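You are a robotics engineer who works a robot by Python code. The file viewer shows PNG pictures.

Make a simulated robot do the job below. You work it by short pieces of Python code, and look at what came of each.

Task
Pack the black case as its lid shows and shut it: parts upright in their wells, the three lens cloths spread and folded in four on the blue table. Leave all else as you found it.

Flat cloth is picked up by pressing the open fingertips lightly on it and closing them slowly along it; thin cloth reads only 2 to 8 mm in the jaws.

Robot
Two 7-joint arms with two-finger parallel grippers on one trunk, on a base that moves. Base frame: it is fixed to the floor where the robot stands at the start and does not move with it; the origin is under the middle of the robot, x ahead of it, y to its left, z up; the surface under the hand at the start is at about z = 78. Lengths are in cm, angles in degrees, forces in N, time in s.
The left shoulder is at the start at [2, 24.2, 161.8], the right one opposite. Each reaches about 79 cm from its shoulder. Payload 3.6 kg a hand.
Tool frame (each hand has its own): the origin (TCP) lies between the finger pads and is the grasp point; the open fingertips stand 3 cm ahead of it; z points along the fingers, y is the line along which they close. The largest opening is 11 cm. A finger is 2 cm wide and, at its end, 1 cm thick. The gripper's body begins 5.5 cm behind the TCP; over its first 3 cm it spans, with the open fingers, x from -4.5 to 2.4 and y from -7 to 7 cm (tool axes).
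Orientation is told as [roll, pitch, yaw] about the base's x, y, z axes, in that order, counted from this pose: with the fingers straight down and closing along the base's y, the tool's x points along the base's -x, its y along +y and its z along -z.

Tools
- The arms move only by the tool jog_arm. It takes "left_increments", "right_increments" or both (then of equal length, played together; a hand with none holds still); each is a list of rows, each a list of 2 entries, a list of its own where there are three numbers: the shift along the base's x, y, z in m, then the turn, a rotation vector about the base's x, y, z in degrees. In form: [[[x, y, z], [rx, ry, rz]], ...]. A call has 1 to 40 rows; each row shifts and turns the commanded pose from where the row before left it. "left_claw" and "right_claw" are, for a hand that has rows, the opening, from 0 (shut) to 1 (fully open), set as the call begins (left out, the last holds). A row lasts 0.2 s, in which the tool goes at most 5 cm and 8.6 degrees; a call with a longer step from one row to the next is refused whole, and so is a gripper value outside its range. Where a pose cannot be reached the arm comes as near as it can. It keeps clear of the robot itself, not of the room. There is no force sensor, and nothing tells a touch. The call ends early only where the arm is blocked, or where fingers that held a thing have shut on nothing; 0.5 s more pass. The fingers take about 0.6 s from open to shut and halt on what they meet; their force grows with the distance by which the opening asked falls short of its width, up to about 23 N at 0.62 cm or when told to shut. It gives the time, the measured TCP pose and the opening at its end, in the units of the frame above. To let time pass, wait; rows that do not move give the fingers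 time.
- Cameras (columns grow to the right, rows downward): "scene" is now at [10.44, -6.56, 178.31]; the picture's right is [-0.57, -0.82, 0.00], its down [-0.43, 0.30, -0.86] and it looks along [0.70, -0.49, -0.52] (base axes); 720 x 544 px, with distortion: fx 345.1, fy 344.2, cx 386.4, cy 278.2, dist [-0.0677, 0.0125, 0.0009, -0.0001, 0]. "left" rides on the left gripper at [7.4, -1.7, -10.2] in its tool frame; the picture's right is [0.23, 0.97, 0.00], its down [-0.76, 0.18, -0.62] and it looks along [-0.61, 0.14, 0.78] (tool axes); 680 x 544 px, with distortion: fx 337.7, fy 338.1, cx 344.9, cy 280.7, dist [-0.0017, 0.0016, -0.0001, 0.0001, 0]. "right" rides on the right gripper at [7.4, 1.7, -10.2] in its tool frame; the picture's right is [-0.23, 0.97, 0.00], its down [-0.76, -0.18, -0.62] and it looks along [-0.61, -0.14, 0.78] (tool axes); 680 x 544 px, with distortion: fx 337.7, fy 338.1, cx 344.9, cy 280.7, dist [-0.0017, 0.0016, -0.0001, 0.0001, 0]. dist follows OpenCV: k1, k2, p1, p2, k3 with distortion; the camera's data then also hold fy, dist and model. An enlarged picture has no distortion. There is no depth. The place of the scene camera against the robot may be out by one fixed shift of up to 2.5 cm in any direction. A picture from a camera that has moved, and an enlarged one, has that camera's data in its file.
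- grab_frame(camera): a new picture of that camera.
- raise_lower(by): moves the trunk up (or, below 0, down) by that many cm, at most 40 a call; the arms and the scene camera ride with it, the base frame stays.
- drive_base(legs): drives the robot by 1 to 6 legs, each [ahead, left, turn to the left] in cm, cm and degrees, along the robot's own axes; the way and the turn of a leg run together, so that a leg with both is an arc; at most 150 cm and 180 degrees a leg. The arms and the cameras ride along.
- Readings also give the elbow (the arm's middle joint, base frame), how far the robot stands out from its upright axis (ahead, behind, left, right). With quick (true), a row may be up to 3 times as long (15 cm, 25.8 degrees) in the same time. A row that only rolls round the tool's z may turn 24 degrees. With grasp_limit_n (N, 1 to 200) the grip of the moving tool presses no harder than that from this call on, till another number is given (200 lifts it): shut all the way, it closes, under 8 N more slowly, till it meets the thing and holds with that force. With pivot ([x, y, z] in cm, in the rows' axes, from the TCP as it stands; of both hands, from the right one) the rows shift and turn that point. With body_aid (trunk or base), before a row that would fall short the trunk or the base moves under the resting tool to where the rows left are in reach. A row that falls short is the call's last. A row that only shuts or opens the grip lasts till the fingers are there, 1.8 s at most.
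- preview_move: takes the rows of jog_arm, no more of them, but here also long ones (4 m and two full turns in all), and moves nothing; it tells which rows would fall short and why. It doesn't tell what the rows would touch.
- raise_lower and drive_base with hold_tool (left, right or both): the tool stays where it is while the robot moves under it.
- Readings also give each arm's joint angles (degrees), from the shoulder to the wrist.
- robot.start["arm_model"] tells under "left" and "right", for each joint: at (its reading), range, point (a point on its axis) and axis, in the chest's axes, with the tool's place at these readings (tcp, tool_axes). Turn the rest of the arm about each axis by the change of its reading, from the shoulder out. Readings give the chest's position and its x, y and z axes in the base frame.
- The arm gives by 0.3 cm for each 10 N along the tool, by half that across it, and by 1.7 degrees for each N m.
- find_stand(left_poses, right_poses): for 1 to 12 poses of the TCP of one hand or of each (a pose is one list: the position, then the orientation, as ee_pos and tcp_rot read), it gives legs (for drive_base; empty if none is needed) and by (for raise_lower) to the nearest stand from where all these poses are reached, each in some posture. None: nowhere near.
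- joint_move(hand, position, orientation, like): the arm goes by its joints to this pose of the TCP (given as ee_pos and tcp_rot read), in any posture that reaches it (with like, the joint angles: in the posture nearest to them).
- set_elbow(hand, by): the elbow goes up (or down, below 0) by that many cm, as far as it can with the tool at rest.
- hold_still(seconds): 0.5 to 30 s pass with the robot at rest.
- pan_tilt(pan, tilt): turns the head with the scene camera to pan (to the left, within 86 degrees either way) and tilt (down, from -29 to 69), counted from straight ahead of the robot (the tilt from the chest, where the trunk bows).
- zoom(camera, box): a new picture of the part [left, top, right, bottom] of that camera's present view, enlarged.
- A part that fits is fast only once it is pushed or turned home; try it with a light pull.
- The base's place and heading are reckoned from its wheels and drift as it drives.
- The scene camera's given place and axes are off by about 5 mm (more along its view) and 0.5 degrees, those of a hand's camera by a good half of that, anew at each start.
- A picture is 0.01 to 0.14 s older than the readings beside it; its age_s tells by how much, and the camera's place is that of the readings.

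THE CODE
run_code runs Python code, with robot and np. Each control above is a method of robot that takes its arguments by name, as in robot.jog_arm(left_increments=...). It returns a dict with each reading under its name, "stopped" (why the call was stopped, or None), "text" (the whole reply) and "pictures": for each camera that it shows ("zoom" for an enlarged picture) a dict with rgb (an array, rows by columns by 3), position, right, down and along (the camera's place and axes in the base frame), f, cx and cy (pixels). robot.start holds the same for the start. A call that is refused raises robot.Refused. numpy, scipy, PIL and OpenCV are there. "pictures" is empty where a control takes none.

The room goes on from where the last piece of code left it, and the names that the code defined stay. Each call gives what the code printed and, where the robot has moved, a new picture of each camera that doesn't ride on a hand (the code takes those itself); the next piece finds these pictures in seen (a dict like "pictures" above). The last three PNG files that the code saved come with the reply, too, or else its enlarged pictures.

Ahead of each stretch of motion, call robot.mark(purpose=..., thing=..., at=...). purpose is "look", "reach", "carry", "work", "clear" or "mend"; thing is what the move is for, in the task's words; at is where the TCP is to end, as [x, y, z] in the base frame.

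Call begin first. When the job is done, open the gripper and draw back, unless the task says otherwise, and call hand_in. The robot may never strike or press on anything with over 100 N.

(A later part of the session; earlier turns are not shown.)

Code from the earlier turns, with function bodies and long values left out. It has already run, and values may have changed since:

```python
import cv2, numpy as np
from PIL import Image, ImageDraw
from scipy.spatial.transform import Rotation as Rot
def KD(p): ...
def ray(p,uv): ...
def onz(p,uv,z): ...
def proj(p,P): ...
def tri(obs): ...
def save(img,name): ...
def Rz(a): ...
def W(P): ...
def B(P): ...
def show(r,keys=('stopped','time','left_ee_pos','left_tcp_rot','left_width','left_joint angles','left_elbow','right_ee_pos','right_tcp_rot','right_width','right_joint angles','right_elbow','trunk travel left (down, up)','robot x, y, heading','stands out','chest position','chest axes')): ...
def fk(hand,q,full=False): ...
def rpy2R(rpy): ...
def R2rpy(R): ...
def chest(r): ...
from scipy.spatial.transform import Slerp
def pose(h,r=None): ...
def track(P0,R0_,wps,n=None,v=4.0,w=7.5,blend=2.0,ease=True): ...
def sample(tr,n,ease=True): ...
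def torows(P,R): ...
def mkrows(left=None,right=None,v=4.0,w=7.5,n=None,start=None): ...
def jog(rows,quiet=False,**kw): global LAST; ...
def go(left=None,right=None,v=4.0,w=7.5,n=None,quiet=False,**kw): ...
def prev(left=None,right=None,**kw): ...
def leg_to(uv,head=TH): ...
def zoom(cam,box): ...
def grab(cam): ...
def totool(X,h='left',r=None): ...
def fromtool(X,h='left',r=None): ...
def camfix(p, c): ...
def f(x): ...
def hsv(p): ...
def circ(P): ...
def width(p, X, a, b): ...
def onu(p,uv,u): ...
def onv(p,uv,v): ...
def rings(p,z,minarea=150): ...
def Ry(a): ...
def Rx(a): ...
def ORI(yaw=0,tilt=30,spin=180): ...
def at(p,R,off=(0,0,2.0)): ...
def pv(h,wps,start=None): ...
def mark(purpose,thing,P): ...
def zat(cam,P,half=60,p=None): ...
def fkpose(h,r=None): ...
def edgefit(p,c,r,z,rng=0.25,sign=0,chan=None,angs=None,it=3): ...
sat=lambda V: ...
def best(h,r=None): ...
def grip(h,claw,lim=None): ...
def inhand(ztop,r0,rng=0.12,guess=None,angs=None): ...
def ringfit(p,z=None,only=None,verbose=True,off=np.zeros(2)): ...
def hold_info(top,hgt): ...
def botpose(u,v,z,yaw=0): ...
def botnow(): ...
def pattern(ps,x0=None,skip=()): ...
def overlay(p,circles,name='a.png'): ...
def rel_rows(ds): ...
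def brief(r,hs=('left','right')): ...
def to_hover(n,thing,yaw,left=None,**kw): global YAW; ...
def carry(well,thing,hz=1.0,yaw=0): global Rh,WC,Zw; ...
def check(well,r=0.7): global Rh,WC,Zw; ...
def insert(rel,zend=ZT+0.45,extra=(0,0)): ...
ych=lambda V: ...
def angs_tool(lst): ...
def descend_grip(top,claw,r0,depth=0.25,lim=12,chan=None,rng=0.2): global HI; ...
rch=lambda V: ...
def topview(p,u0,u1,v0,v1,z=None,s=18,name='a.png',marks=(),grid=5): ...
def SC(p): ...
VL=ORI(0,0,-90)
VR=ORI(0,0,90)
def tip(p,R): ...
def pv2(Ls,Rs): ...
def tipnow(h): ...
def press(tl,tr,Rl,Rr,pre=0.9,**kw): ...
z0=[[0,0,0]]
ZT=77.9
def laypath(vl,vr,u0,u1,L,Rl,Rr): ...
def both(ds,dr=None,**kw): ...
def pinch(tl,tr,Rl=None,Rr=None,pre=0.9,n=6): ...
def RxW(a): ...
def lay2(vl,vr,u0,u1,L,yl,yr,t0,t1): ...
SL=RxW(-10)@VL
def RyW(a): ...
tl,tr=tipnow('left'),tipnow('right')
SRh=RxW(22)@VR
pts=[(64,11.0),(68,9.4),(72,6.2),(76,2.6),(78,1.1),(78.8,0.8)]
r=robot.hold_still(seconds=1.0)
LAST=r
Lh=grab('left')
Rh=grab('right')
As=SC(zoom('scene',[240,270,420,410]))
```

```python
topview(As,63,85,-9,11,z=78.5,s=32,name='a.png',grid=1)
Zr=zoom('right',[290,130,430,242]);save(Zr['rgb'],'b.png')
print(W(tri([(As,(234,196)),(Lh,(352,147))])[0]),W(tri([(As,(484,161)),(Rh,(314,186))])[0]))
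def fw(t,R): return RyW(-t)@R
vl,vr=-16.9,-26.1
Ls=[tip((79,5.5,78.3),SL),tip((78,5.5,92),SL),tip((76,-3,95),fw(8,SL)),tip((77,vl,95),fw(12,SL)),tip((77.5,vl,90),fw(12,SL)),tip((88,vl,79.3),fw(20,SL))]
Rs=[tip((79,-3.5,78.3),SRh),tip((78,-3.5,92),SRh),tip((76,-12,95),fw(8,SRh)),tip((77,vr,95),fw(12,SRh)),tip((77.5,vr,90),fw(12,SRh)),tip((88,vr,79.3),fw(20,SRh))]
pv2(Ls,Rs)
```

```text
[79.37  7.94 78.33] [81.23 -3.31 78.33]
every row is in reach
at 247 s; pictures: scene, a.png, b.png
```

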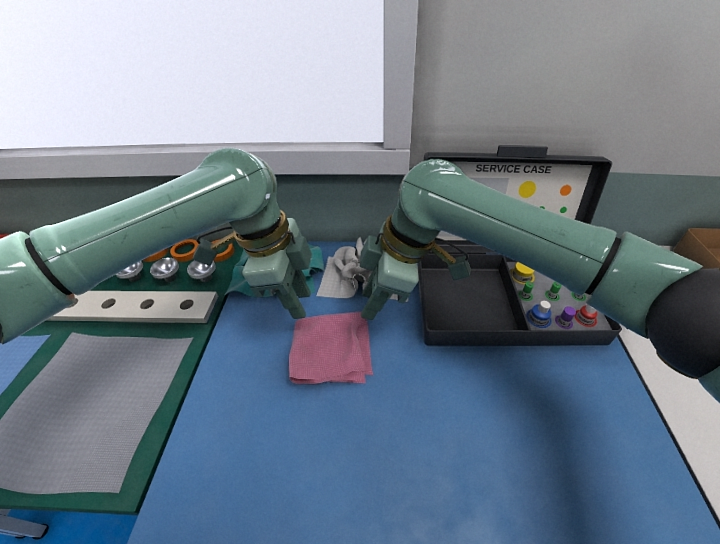

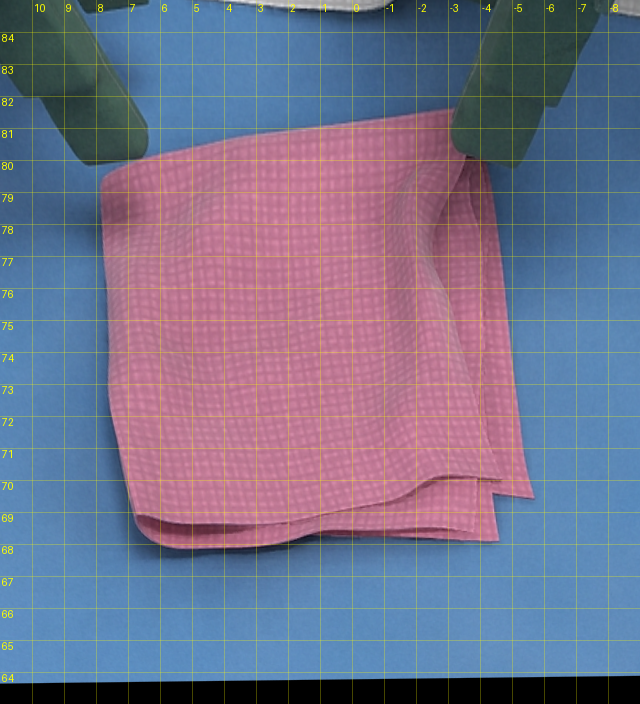

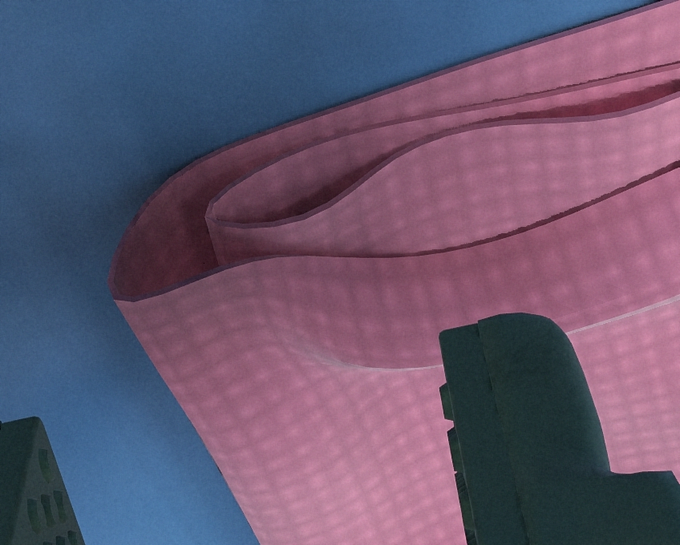

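```python
Ac=SC(zoom('scene',[405,235,625,360]))
print('rim',W(onz(Ac,[(0,0)],82.4)))
topview(Ac,70,97,-47,-10,z=82.4,s=20,name='a.png',grid=1)
SL=RxW(-12)@VL;SR=RxW(18)@VR
mark('reach','pink lens cloth (folded)',tip((80.1,-2.55,78.3),SR)[0])
press((78.5,6.55,78.08),(80.1,-2.55,78.22),SL,SR,pre=1.5)
Zl=zoom('left',[250,130,450,290]);Zr=zoom('right',[250,130,450,290]);save(Zl['rgb'],'b.png');save(Zr['rgb'],'c.png')
```

```text
rim [106.23 -11.25  82.4 ]
left W [78.52  7.22 81.06] rpyW [  0.  -11.8 -90.2] w 3.28 q [ 79  32 -76  79 108 -96 -17] elb [ 56.  30. 102.]
right W [80.11 -3.51 81.2 ] rpyW [  0.1 -18.2  89.8] w 3.33 q [ 83   0 -79  53 105 -86 -16] elb [ 60. -30. 102.]
left tip [78.48  6.62 78.12]
right tip [80.11 -2.56 78.38]
at 249 s; pictures: scene, a.png, b.png, c.png
```

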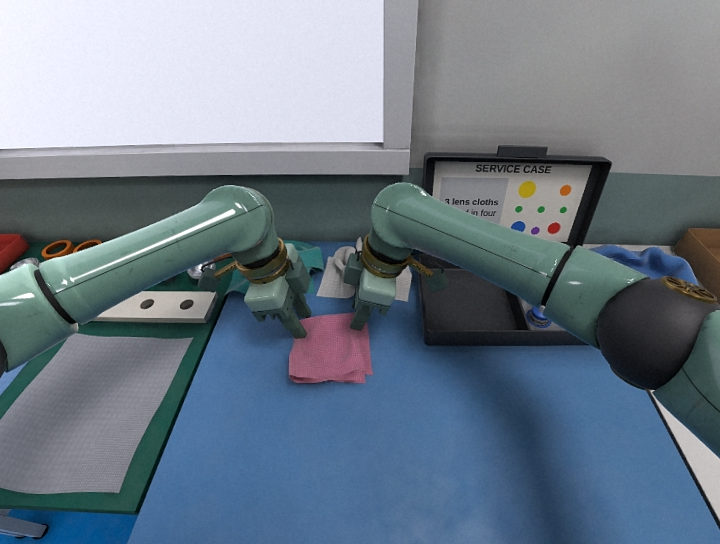

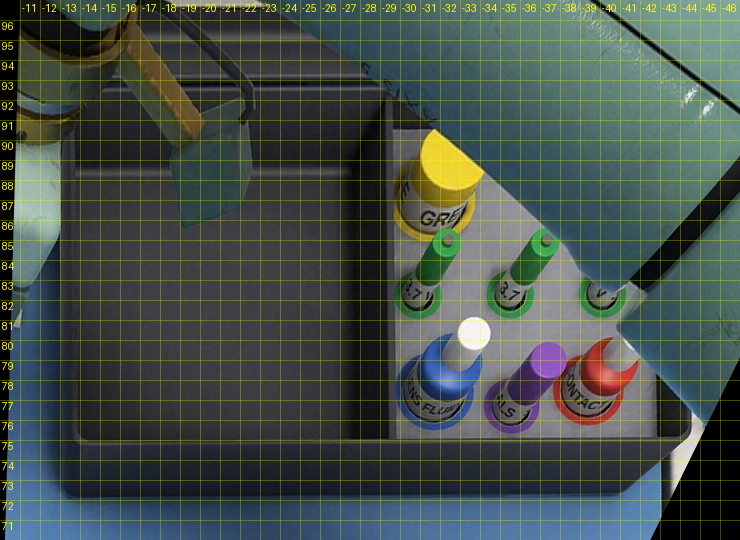

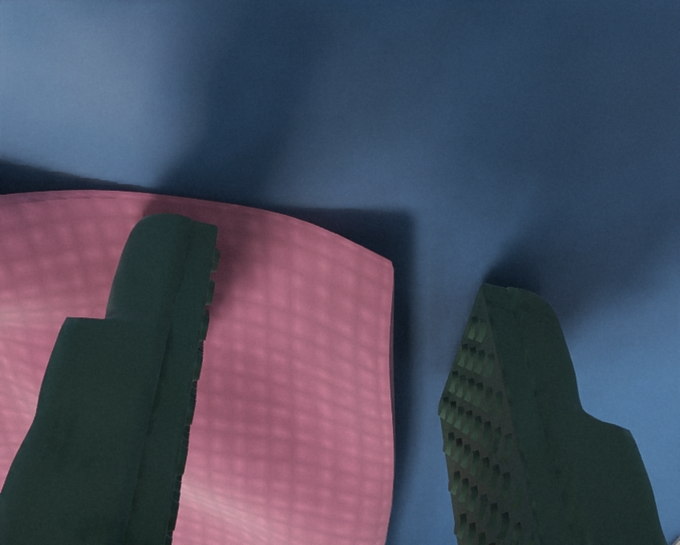

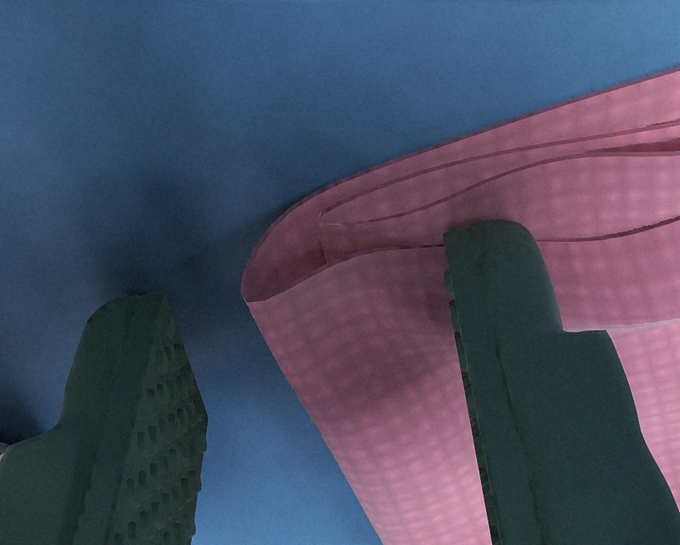

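```python
both([[-0.35,0,0],[-0.3,0,0],[-0.25,0,0],[-0.25,0,0],[-0.2,0,0],[0,0,0],[0,0,0]],left_claw=0,right_claw=0,grasp_limit_n=7.9)
print(tipnow('left'),tipnow('right'))
Zl=zoom('left',[250,130,450,290]);Zr=zoom('right',[250,130,450,290]);save(Zl['rgb'],'b.png');save(Zr['rgb'],'c.png')
As=SC(zoom('scene',[240,270,420,410]));save(As['rgb'],'a.png')
```

```text
left W [77.14  7.22 81.05] rpyW [  0.2 -11.9 -89.9] w 0.26 q [ 79  34 -76  84 107 -95 -14] elb [ 56.  31. 102.]
right W [78.76 -3.5  81.19] rpyW [ -0.1 -18.3  89.8] w 0.21 q [ 82   3 -80  59 104 -86 -12] elb [ 60. -31. 102.]
[77.13  6.58 78.14] [78.75 -2.54 78.36]
at 251 s; pictures: scene, b.png, c.png, a.png
```

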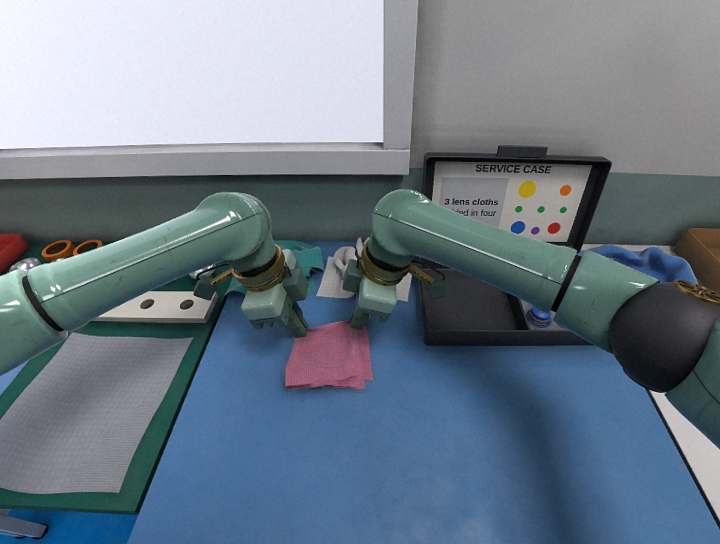

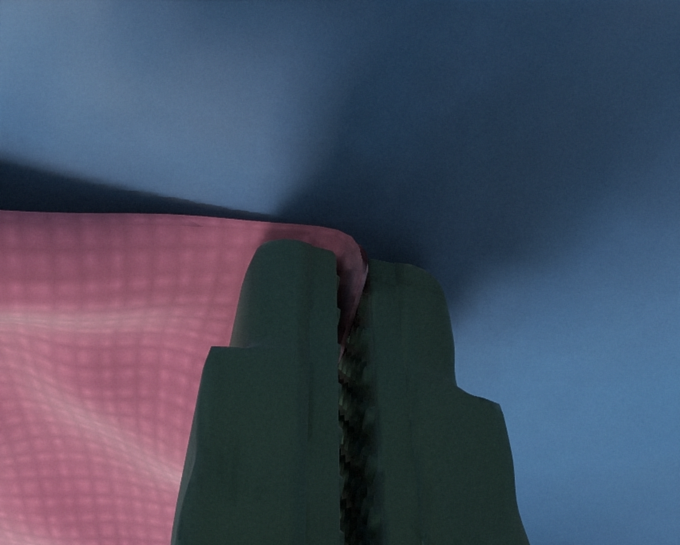

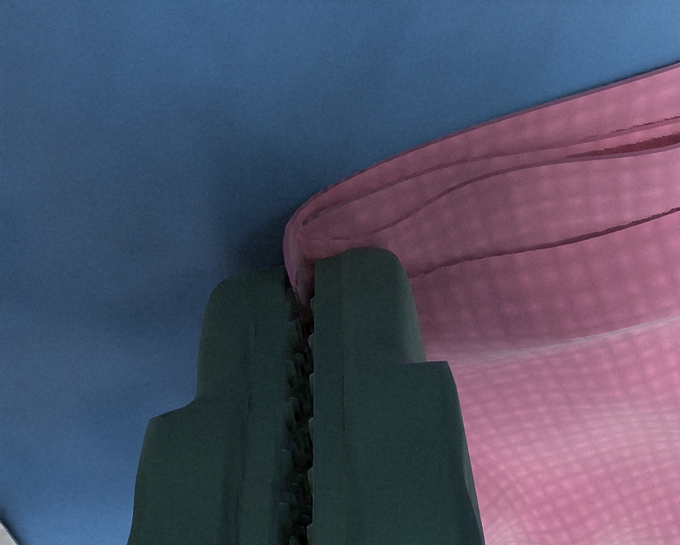

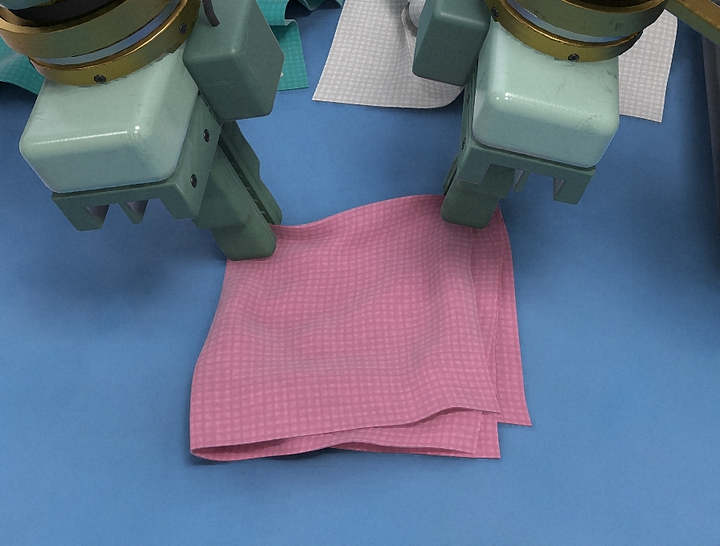

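```python
mark('mend','pink lens cloth (folded)',tip((77.9,-2.8,78.3),SR)[0])
SR=RxW(22)@VR
go(right=[tip((78.6,-2.7,79.8),SR),tip((77.9,-2.8,79.6),SR)],v=1.2,right_claw=0.42,quiet=True)
Zr=zoom('right',[230,130,490,290]);save(Zr['rgb'],'b.png')
w_=LAST['right_width']/2;print(W(fromtool([[1,w_,3],[1,-w_,3]],'right')))
topview(Zr,73,83,-7,1,z=78.2,s=60,name='a.png',grid=1);
```

```text
[[75.53 -3.74 79.15]
 [80.13 -3.74 79.15]]
at 252 s; pictures: scene, b.png, a.png
```

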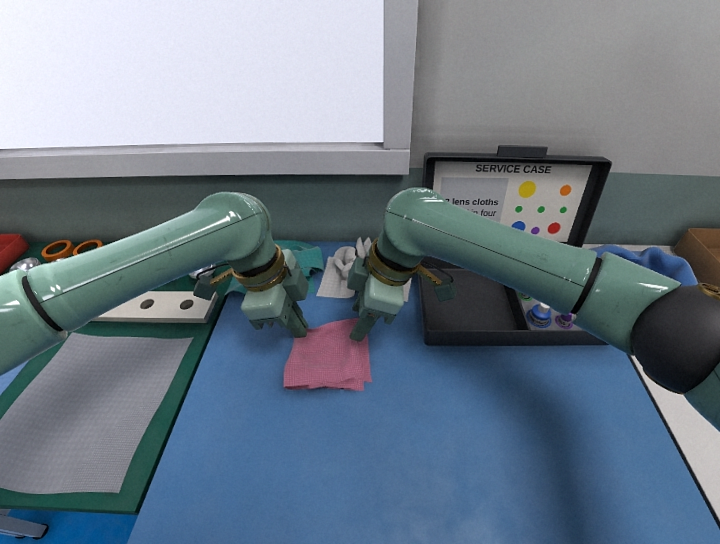

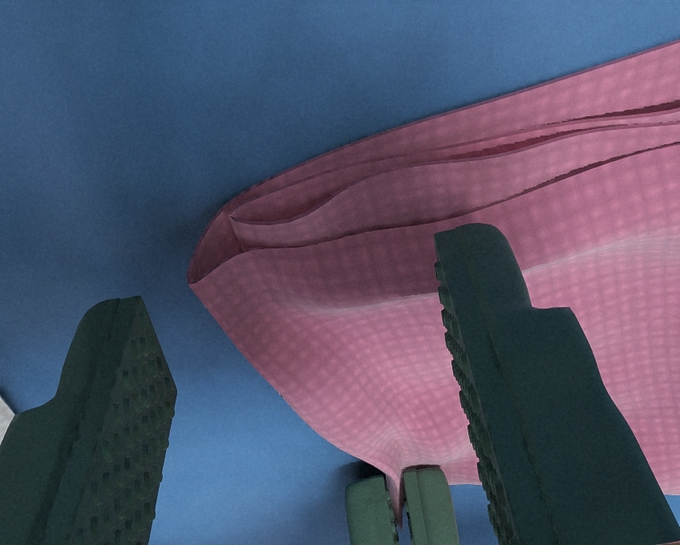

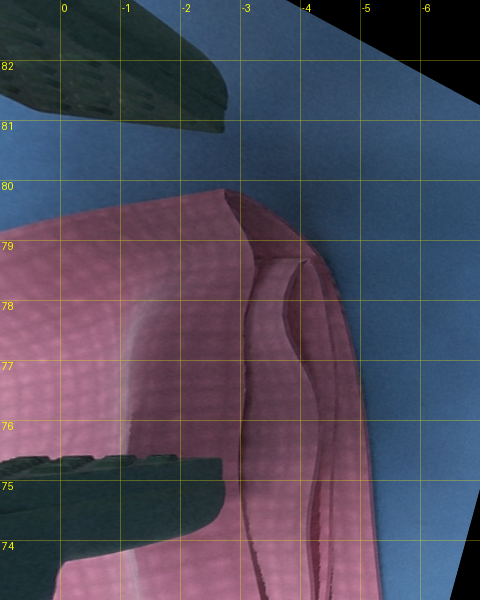

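```python
jog({'right_increments':rel_rows([[0.1,-0.08,-0.6],[0,0,-0.5],[0,0,-0.3]])},quiet=True);print(W(fromtool([[1,w_,3],[1,-w_,3]],'right')))
Zr=zoom('right',[230,130,490,290]);save(Zr['rgb'],'a.png')
t0=LAST['time'];jog({'right_increments':rel_rows(z0)},right_claw=0,grasp_limit_n=7.9);print(LAST['time']-t0)
Zr=zoom('right',[250,130,450,290]);save(Zr['rgb'],'b.png')
As=SC(zoom('scene',[240,270,420,410]));save(As['rgb'],'c.png')
```

```text
[[75.66 -3.72 77.98]
 [80.26 -3.72 77.98]]
right W [78.03 -3.92 81.14] rpyW [  0.3 -22.1  90.2] w 0.31 q [ 80   6 -78  64 104 -84 -13] elb [ 60. -33. 101.]
3.4000000000000057
at 256 s; pictures: scene, a.png, b.png, c.png
```

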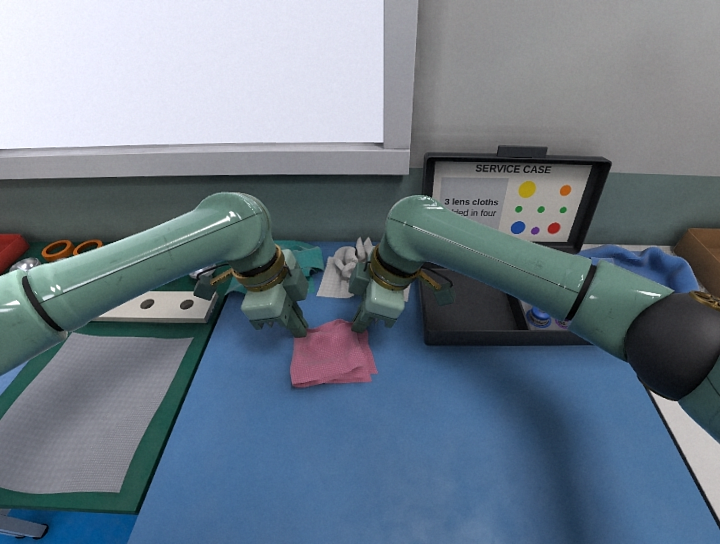

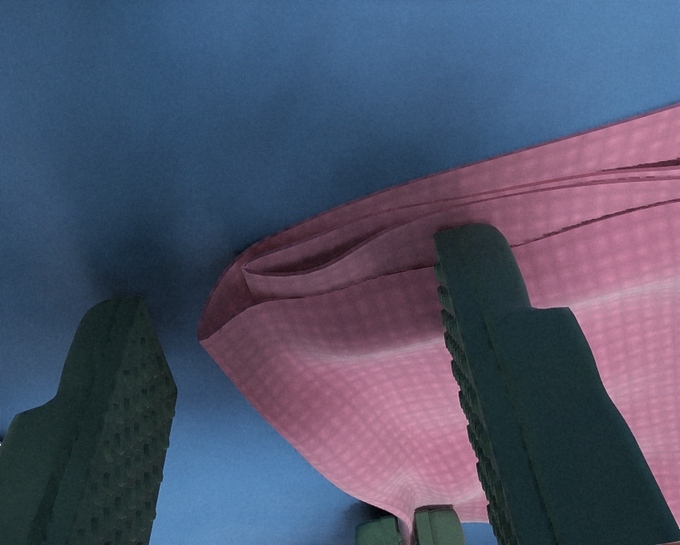

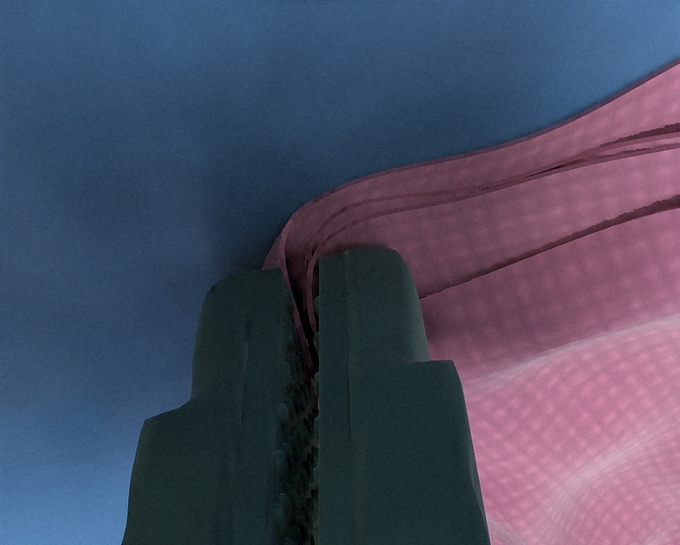

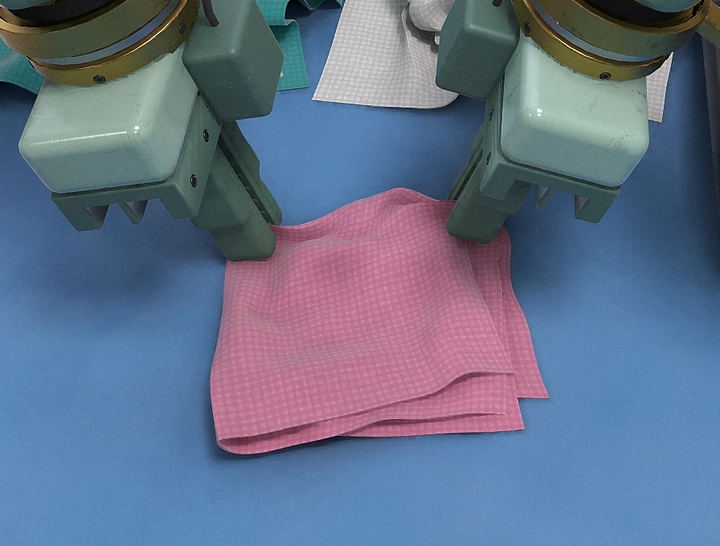

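```python
tl,tr=tipnow('left'),tipnow('right');print(tl,tr);sep=tl[1]-tr[1]+0.15
vl=-16.3
def pair(u,v,z,t,du=0.3): return tip((u,v,z),fw(t,SL)),tip((u+du,v-sep,z+0.15),fw(t,SR))
wp=[pair(77,tl[1],81,0,0.8),pair(76,tl[1]-0.5,87,0,0.5),pair(73.5,tl[1]-4,91,3),pair(70.5,-8,91.3,6),pair(70.5,vl,91.3,8)]
mark('carry','pink lens cloth',pair(88.5,vl,79.3,20)[1][0])
go(left=[w[0] for w in wp],right=[w[1] for w in wp],v=2.6,grasp_limit_n=18)
Lh=grab('left');Rh=grab('right');save(Lh['rgb'],'a.png');save(Rh['rgb'],'b.png')
As=SC(zoom('scene',[400,260,620,430]));save(As['rgb'],'c.png')
```

```text
[77.12  6.64 78.15] [78.   -2.8  78.38]
left W [ 70.19 -15.7   94.23] rpyW [  8.2 -11.8 -91.6] w 0.26 q [  98    7  -84   91  110 -100   24] elb [ 61.  16. 110.]
right W [ 70.41 -27.09  94.02] rpyW [ -8.7 -21.4  92.9] w 0.31 q [ 86  55 -70 114 116 -92  -6] elb [ 50. -57. 107.]
at 261 s; pictures: scene, a.png, b.png, c.png
```

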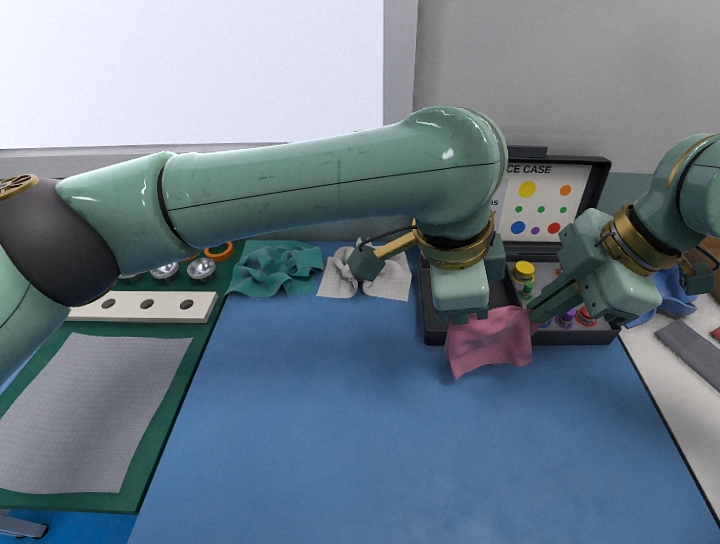

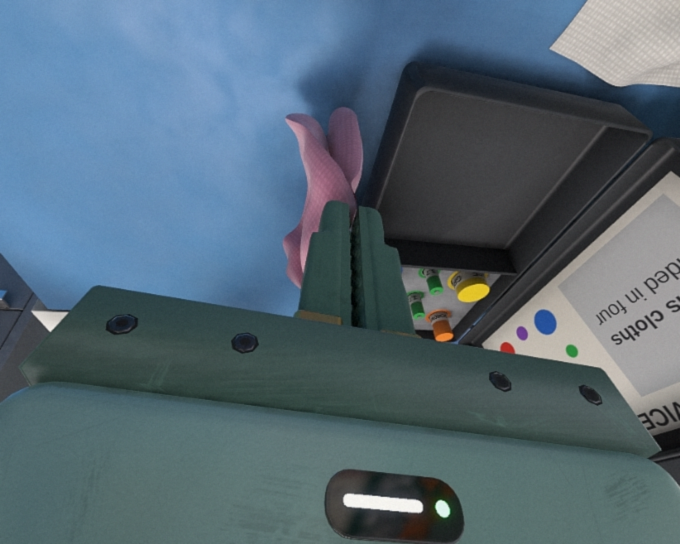

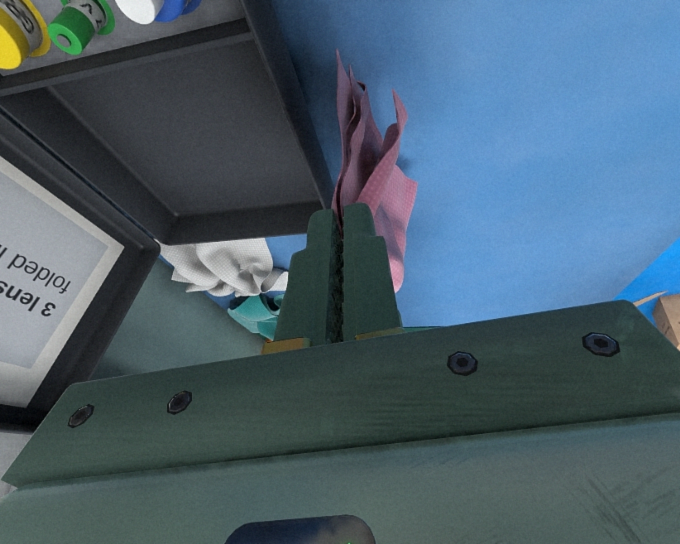

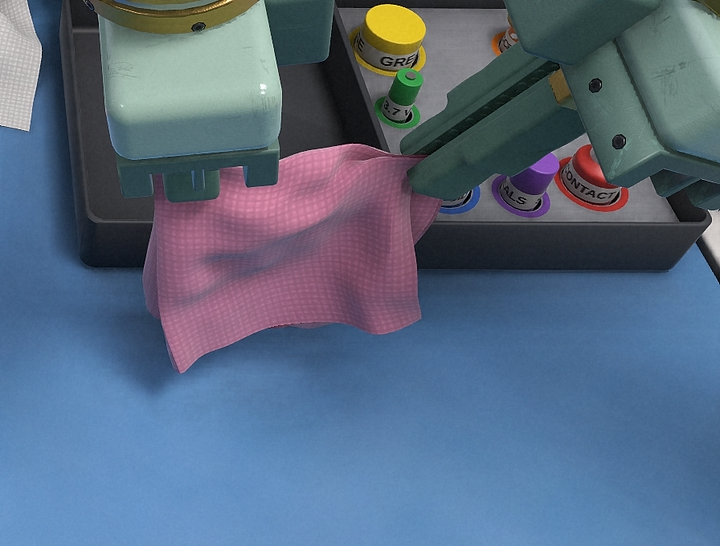

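```python
for ob in ([(As,(181,373)),(Lh,(287,118))],[(As,(422,318)),(Rh,(393,91))],[(As,(441,203)),(Rh,(337,50))],[(As,(150,312)),(Lh,(342,108))]):
    X,res=tri(ob);print(W(X),res)
print(onu(Rh,(337,50),71.5),onu(Rh,(362,85),71))
topview(Lh,70,97,-36,-8,z=82.4,s=22,name='a.png',grid=1);topview(Rh,70,97,-36,-8,z=82.4,s=22,name='b.png',grid=1);
```

```text
[ 68.02 -17.64  79.94] [0.07 0.07]
[ 68.43 -27.54  84.43] [0.04 0.04]
[ 71.72 -29.71  86.1 ] [1.5 1.5]
[ 71.62 -16.68  79.23] [0.11 0.11]
[ 71.5  -27.79  80.17] [ 71.   -23.25  76.24]
at 261 s; pictures: a.png, b.png
```

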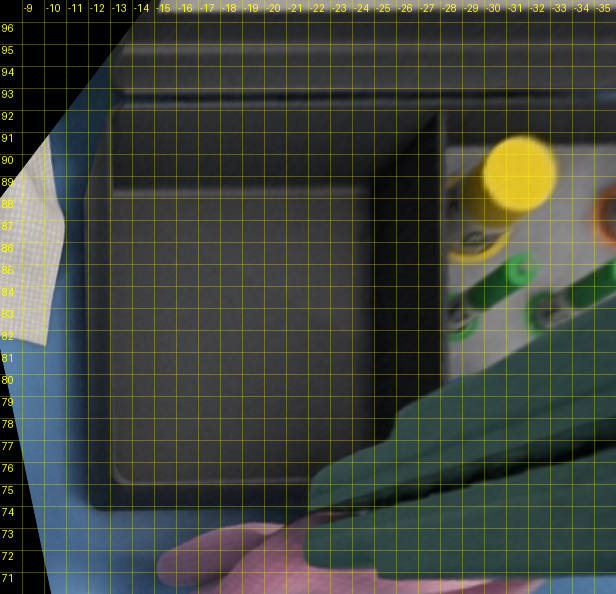

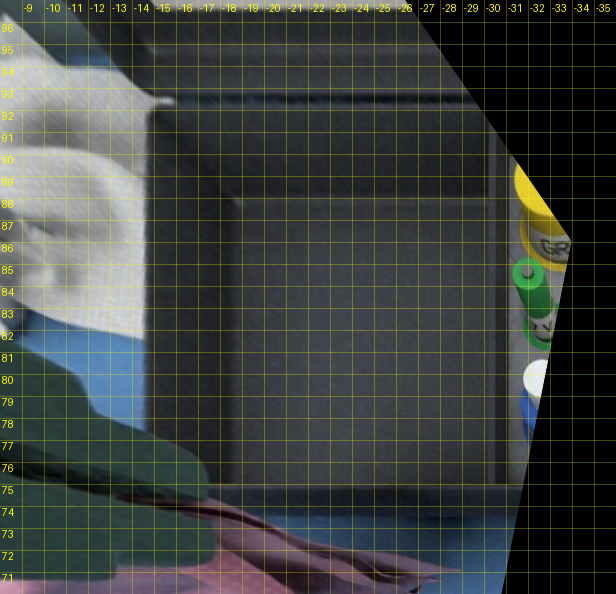

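```python
def drawtips(p,name='a.png'):
    im=Image.fromarray(p['rgb'].astype(np.uint8));d=ImageDraw.Draw(im)
    for h in('left','right'):
        w_=LAST[h+'_width']/2
        for s_ in(1,-1):
            uv=proj(p,fromtool([[1,s_*w_,3],[-1,s_*w_,3],[-1,s_*(w_+1),3],[1,s_*(w_+1),3],[1,s_*w_,3]],h));d.line([tuple(q) for q in uv],fill=(255,255,0))
    im.save(name)
A2=SC(zoom('scene',[440,280,570,360]));drawtips(A2)
print(W(onz(A2,[(0,0)],82)))
```

```text
[ 88.55 -17.1   82.  ]
at 261 s; pictures: a.png
```

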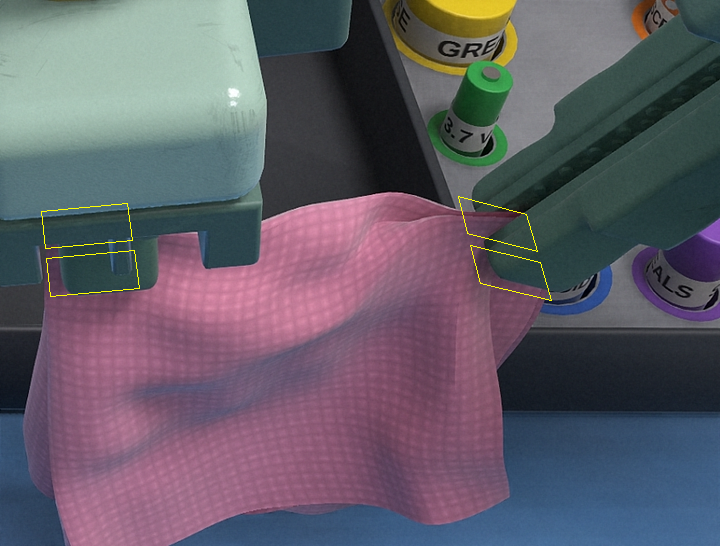

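```python
def boxpts(x0,x1,y0,y1,z0_,z1,n=5):
    g=np.stack(np.meshgrid(np.linspace(x0,x1,n),np.linspace(y0,y1,2*n+1),np.linspace(z0_,z1,2*n),indexing='ij'),-1).reshape(-1,3);return g
def handpts(h,w):
    s_=1 if h=='right' else -1
    return {'finger':np.r_[boxpts(-1,1,-w/2-1,w/2+1,1.3,3),boxpts(-1.05,1.05,-w/2-1.6,w/2+1.6,-5.5,1.3)],'body':boxpts(-4.5,2.4,-7,7,-11.5,-5.5),'cam':boxpts(5.2,10,s_*1.7-2,s_*1.7+2,-13.5,-8.5),'wrist':boxpts(-5,5,-5,5,-24,-11.5)}
def dbox(P,lo,hi):
    d=np.maximum(np.array(lo)-P,P-np.array(hi));return np.linalg.norm(np.maximum(d,0),axis=1)+np.minimum(d.max(1),0)
def obst(P):
    o={'front':dbox(P,[74.7,-44.4,77],[75.2,-13.2,81.9]),'back':dbox(P,[92.2,-44.4,77],[93,-13.2,81.9]),'left':dbox(P,[74.7,-13.7,77],[93,-13.2,81.9]),'div':dbox(P,[74.7,-29.5,77],[93,-29.1,81.9]),'parts':dbox(P,[77,-42.5,77],[90.7,-30.6,83.6]),'table':P[:,2]-77.85}
    Q=(P-[92.9,0,81.5])@Ry(10)  # lid frame
    o['lid']=dbox(Q,[0,-44.4,0],[2.8,-13.2,20.5]);return o
def clear(h,wps,w=0.3,skip=()):
    best_={}
    for (P0,R0_),(P1,R1) in zip(wps[:-1],wps[1:]):
        for f in np.linspace(0,1,5):
            P=P0+(P1-P0)*f;R=Slerp([0,1],Rot.from_matrix([R0_,R1]))(f).as_matrix()
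            for n,g in handpts(h,w).items():
                for k,d in obst(W(g@R.T+P)).items():
                    if k in skip: continue
                    best_[(n,k)]=min(best_.get((n,k),9),d.min())
    print(h,{k:round(float(v),1) for k,v in best_.items() if v<1.6})
vl=-15.9
wp=[pair(76,vl,91.0,10),pair(81,vl,88.2,13),pair(85.5,vl,83.8,16),pair(88.2,vl,80.3,18),pair(88.7,vl,79.2,18)]
clear('left',[w[0] for w in wp]);clear('right',[w[1] for w in wp])
rl=[pair(88.7,vl,79.2,18),pair(89.2,vl,80.5,18),pair(89,vl,83,18),pair(86,vl,88,18)]
clear('left',[w[0] for w in rl],2.2);clear('right',[w[1] for w in rl],2.2)
pv2([w[0] for w in wp+rl],[w[1] for w in wp+rl])
```

```text
left {('finger', 'left'): 0.4, ('finger', 'table'): 0.8, ('body', 'lid'): 1.4}
right {('finger', 'div'): 1.1, ('finger', 'table'): 0.8, ('body', 'parts'): 0.2, ('body', 'lid'): 0.6, ('cam', 'parts'): 1.2}
left {('finger', 'back'): 0.9, ('finger', 'left'): 0.3, ('finger', 'table'): 0.5, ('body', 'lid'): 1.1}
right {('finger', 'back'): 0.6, ('finger', 'div'): 1.0, ('finger', 'table'): 0.5, ('finger', 'lid'): 1.3, ('body', 'parts'): 0.2, ('body', 'lid'): 0.3, ('cam', 'parts'): 1.2}
every row is in reach
at 261 s; pictures: scene
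```

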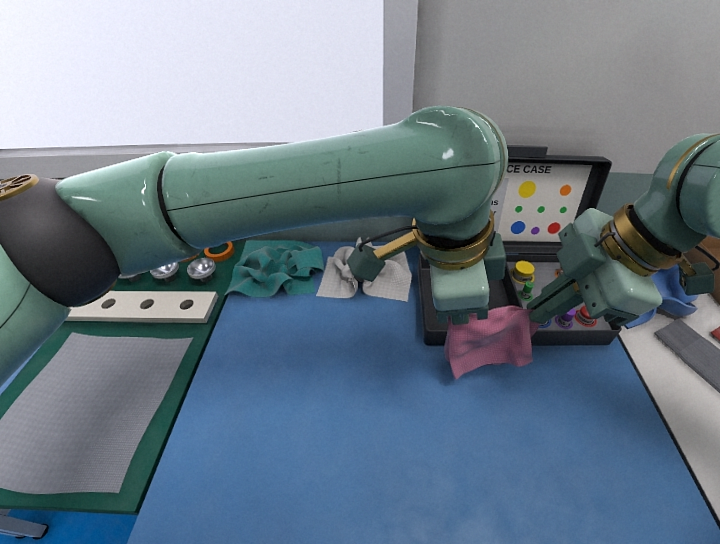

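```python
def pair(u,v,z,t,du=0.0,ol=12,orr=12): return tip((u,v,z),fw(t,RxW(-ol)@VL)),tip((u+du,v-sep,z),fw(t,RxW(orr)@VR))
vl=-16.1
wp=[pair(76,vl,91.0,10,0.2,12,18),pair(81,vl,88.2,13,0.1,11,14),pair(85.3,vl,83.8,17,0,10,12),pair(87.9,vl,80.5,19,0,10,12),pair(88.3,vl,79.4,19,0,10,12)]
clear('left',[w[0] for w in wp]);clear('right',[w[1] for w in wp])
rl=[wp[-1],pair(88.7,vl,80.7,19,0,10,12),pair(88.5,vl,83,19,0,10,12),pair(85,vl,88,19,0,10,12)]
clear('left',[w[0] for w in rl],2.2);clear('right',[w[1] for w in rl],2.2)
t=pv2([w[0] for w in wp+rl],[w[1] for w in wp+rl])
if t.startswith('every'):
    go(left=[w[0] for w in wp],right=[w[1] for w in wp],v=2.0)
    Lh=grab('left');Rh=grab('right');save(Lh['rgb'],'a.png');save(Rh['rgb'],'b.png')
    As=SC(zoom('scene',[400,230,600,380]));save(As['rgb'],'c.png')
```

```text
left {('finger', 'left'): 0.8, ('finger', 'table'): 1.0}
right {('finger', 'table'): 1.0, ('body', 'parts'): 1.2}
left {('finger', 'back'): 1.5, ('finger', 'left'): 0.7, ('finger', 'table'): 0.7}
right {('finger', 'back'): 1.4, ('finger', 'div'): 1.6, ('finger', 'table'): 0.7, ('body', 'parts'): 1.2}
every row is in reach
left W [ 87.3  -15.6   82.16] rpyW [ 19.2  -9.4 -93.5] w 0.26 q [ 86 -13 -81  33  85 -75 -24] elb [ 59.   6. 104.]
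right W [ 87.34 -26.32  82.09] rpyW [-19.6 -11.4  94.1] w 0.31 q [ 79  30 -73  71  89 -78 -31] elb [ 57. -46. 102.]
at 264 s; pictures: scene, a.png, b.png, c.png
```

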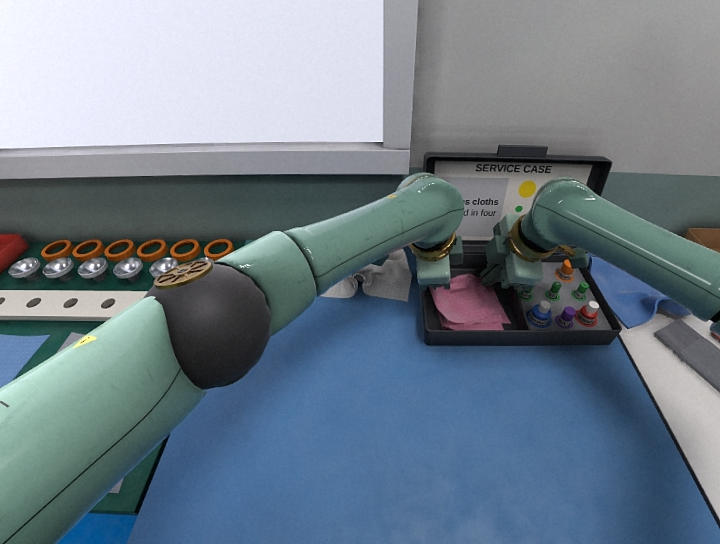

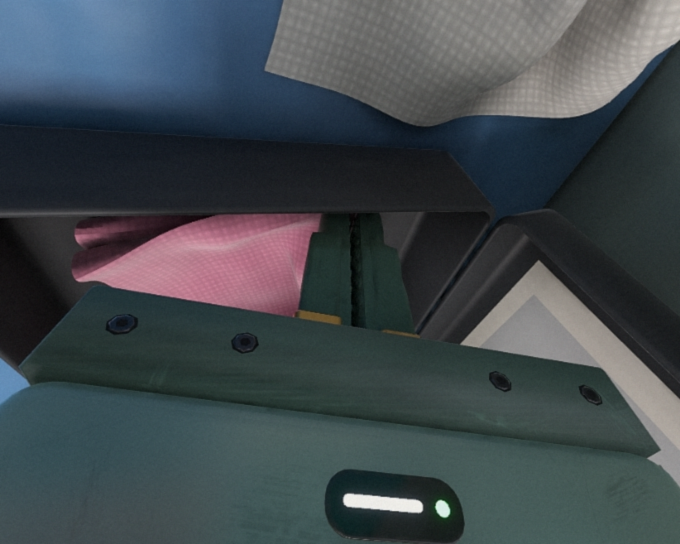

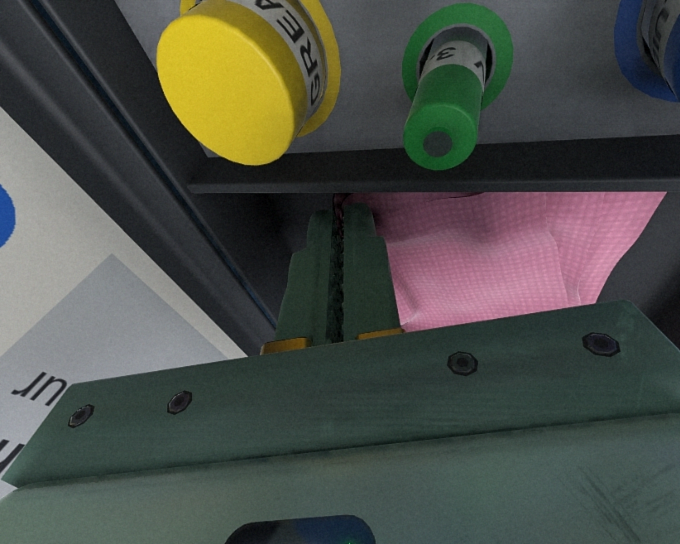

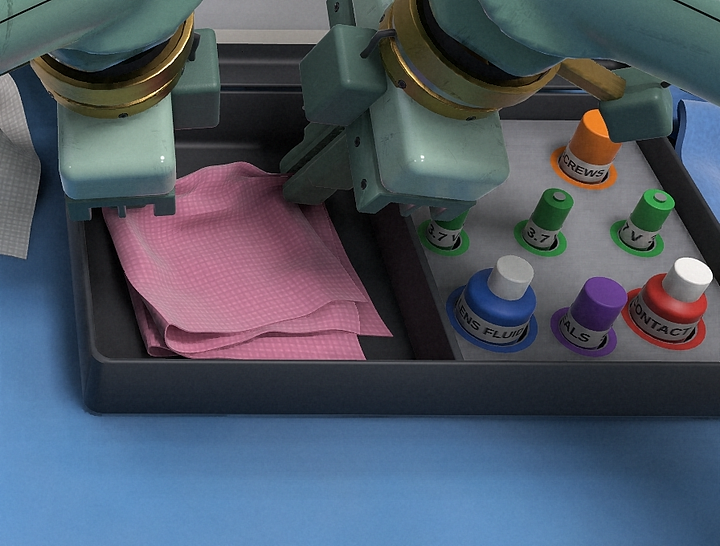

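```python
mark('clear','pink lens cloth',rl[-1][1][0])
rl=[pair(88.6,vl,79.9,19,0,10,12),pair(88.8,vl,81,19,0,10,12),pair(88.3,vl,83.5,19,0,10,12),pair(85,vl,88,19,0,10,12)]
go(left=[w[0] for w in rl],right=[w[1] for w in rl],v=1.8,left_claw=0.21,right_claw=0.21)
As=SC(zoom('scene',[400,230,600,380]));save(As['rgb'],'c.png')
Lh=grab('left');Rh=grab('right');save(Lh['rgb'],'a.png');save(Rh['rgb'],'b.png')
```

```text
left W [ 84.04 -15.58  90.81] rpyW [ 19.3  -9.5 -93.3] w 2.34 q [ 92  -3 -78  58  91 -91  -4] elb [ 61.  11. 107.]
right W [ 84.04 -26.36  90.81] rpyW [-19.2 -11.4  93.8] w 2.31 q [ 87  37 -72  86  98 -90 -18] elb [ 56. -49. 105.]
at 266 s; pictures: scene, c.png, a.png, b.png
```

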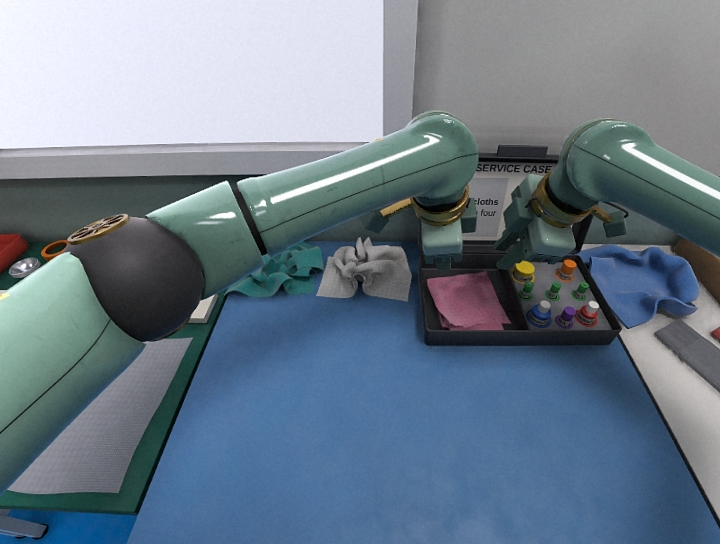

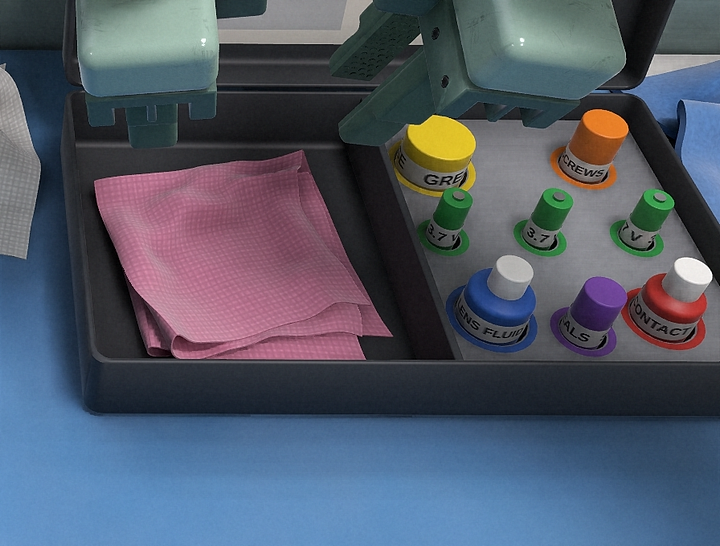

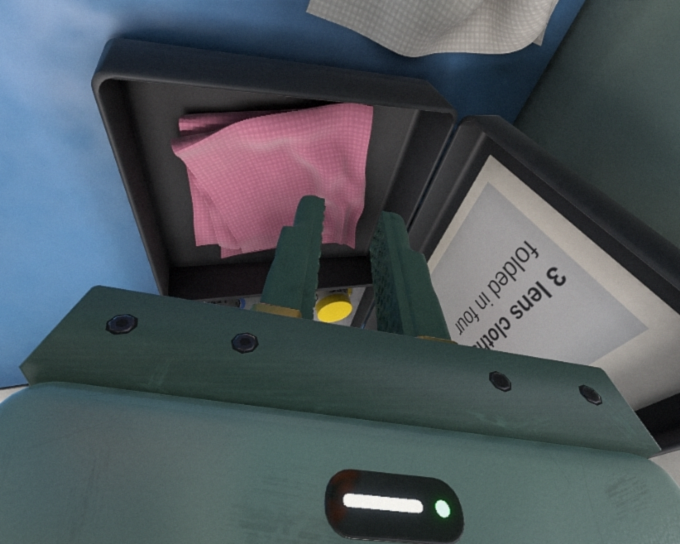

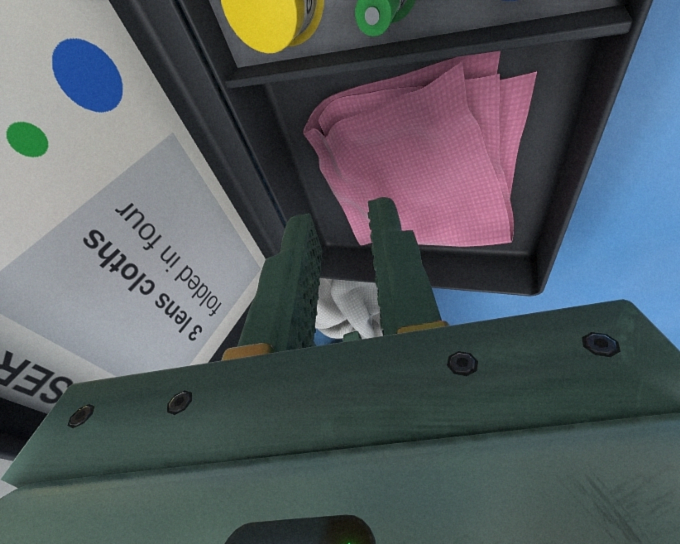

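```python
Zr=zoom('right',[280,30,560,254]);save(Zr['rgb'],'a.png')
topview(Zr,73,94,-31,-12,z=78.6,s=32,name='b.png',grid=1)
for a_,b_ in [((367,304),(462,62)),((393,336),(500,51)),((362,334),(499,74))]:
    X,res=tri([(As,a_),(Rh,b_)]);print(W(X),res)
print(W(onz(Rh,(537,71),78.3)))
```

```text
[ 81.01 -28.07  78.58] [0.2 0.2]
[ 79.11 -28.61  78.83] [0.06 0.06]
[ 79.17 -27.35  78.63] [0.14 0.14]
[ 77.34 -27.25  78.3 ]
at 266 s; pictures: a.png, b.png
```

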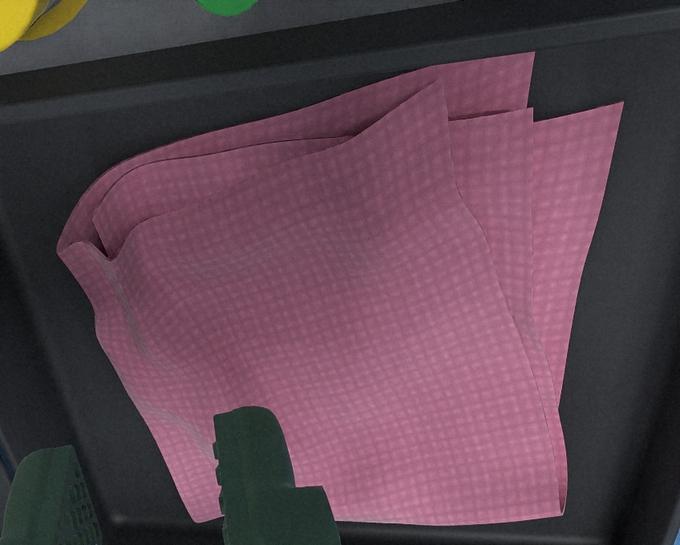

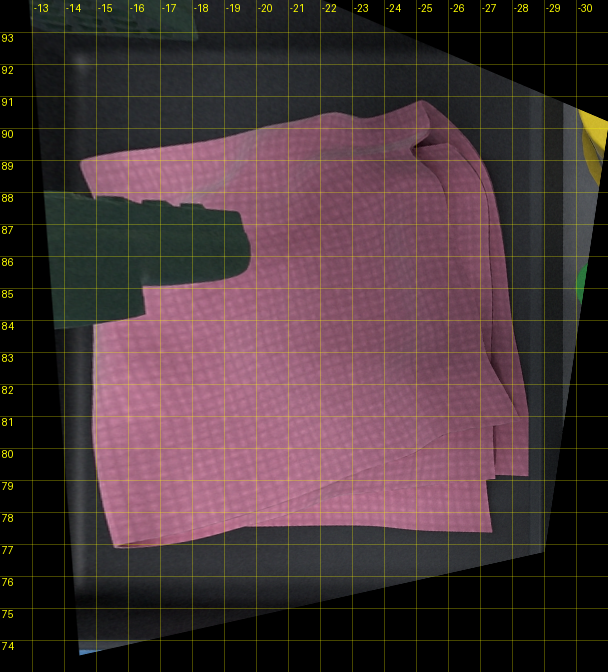

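```python
GL=ORI(-30,30,-180);GR=ORI(30,30,180)
S8=RxW(8)@VR
mark('mend','pink lens cloth (top corner)',tip((82.6,-25.6,78.5),S8)[0])
Ls=[tip((82,-6,89),ORI(-10,20,-120)),tip((83,4,87),ORI(-25,28,-170)),tip((85,4,84),GL)]
Rs=[tip((83,-25.6,84),fw(5,S8)),tip((82.6,-25.6,81),S8)]
clear('right',[pose('right')]+Rs+[tip((82.6,-25.6,78.5),S8),tip((80,-25.6,78.8),S8)],2.5)
t=prev(left=Ls,right=Rs)
if t.startswith('every'):
    go(left=Ls,right=Rs,left_claw=0.26,right_claw=0.24)
    press(None,(82.6,-25.6,78.42),None,S8,pre=1.2,quiet=True)
    Zr=zoom('right',[150,60,550,340]);save(Zr['rgb'],'a.png')
    As=SC(zoom('scene',[400,230,600,380]));save(As['rgb'],'c.png')
```

```text
right {('finger', 'table'): 0.5}
every row is in reach
left W [83.67  4.86 86.56] rpyW [ -0.1  30.2 149.8] w 2.86 q [  81   35  -75   91   82  -77 -133] elb [ 56.  31. 103.]
right W [ 82.58 -25.9   84.  ] rpyW [-0.2 -8.  90.4] w 2.6 q [  85   27  -77   68  112 -101  -20] elb [ 58. -45. 104.]
right tip [ 82.59 -25.56  78.67]
at 271 s; pictures: scene, a.png, c.png
```

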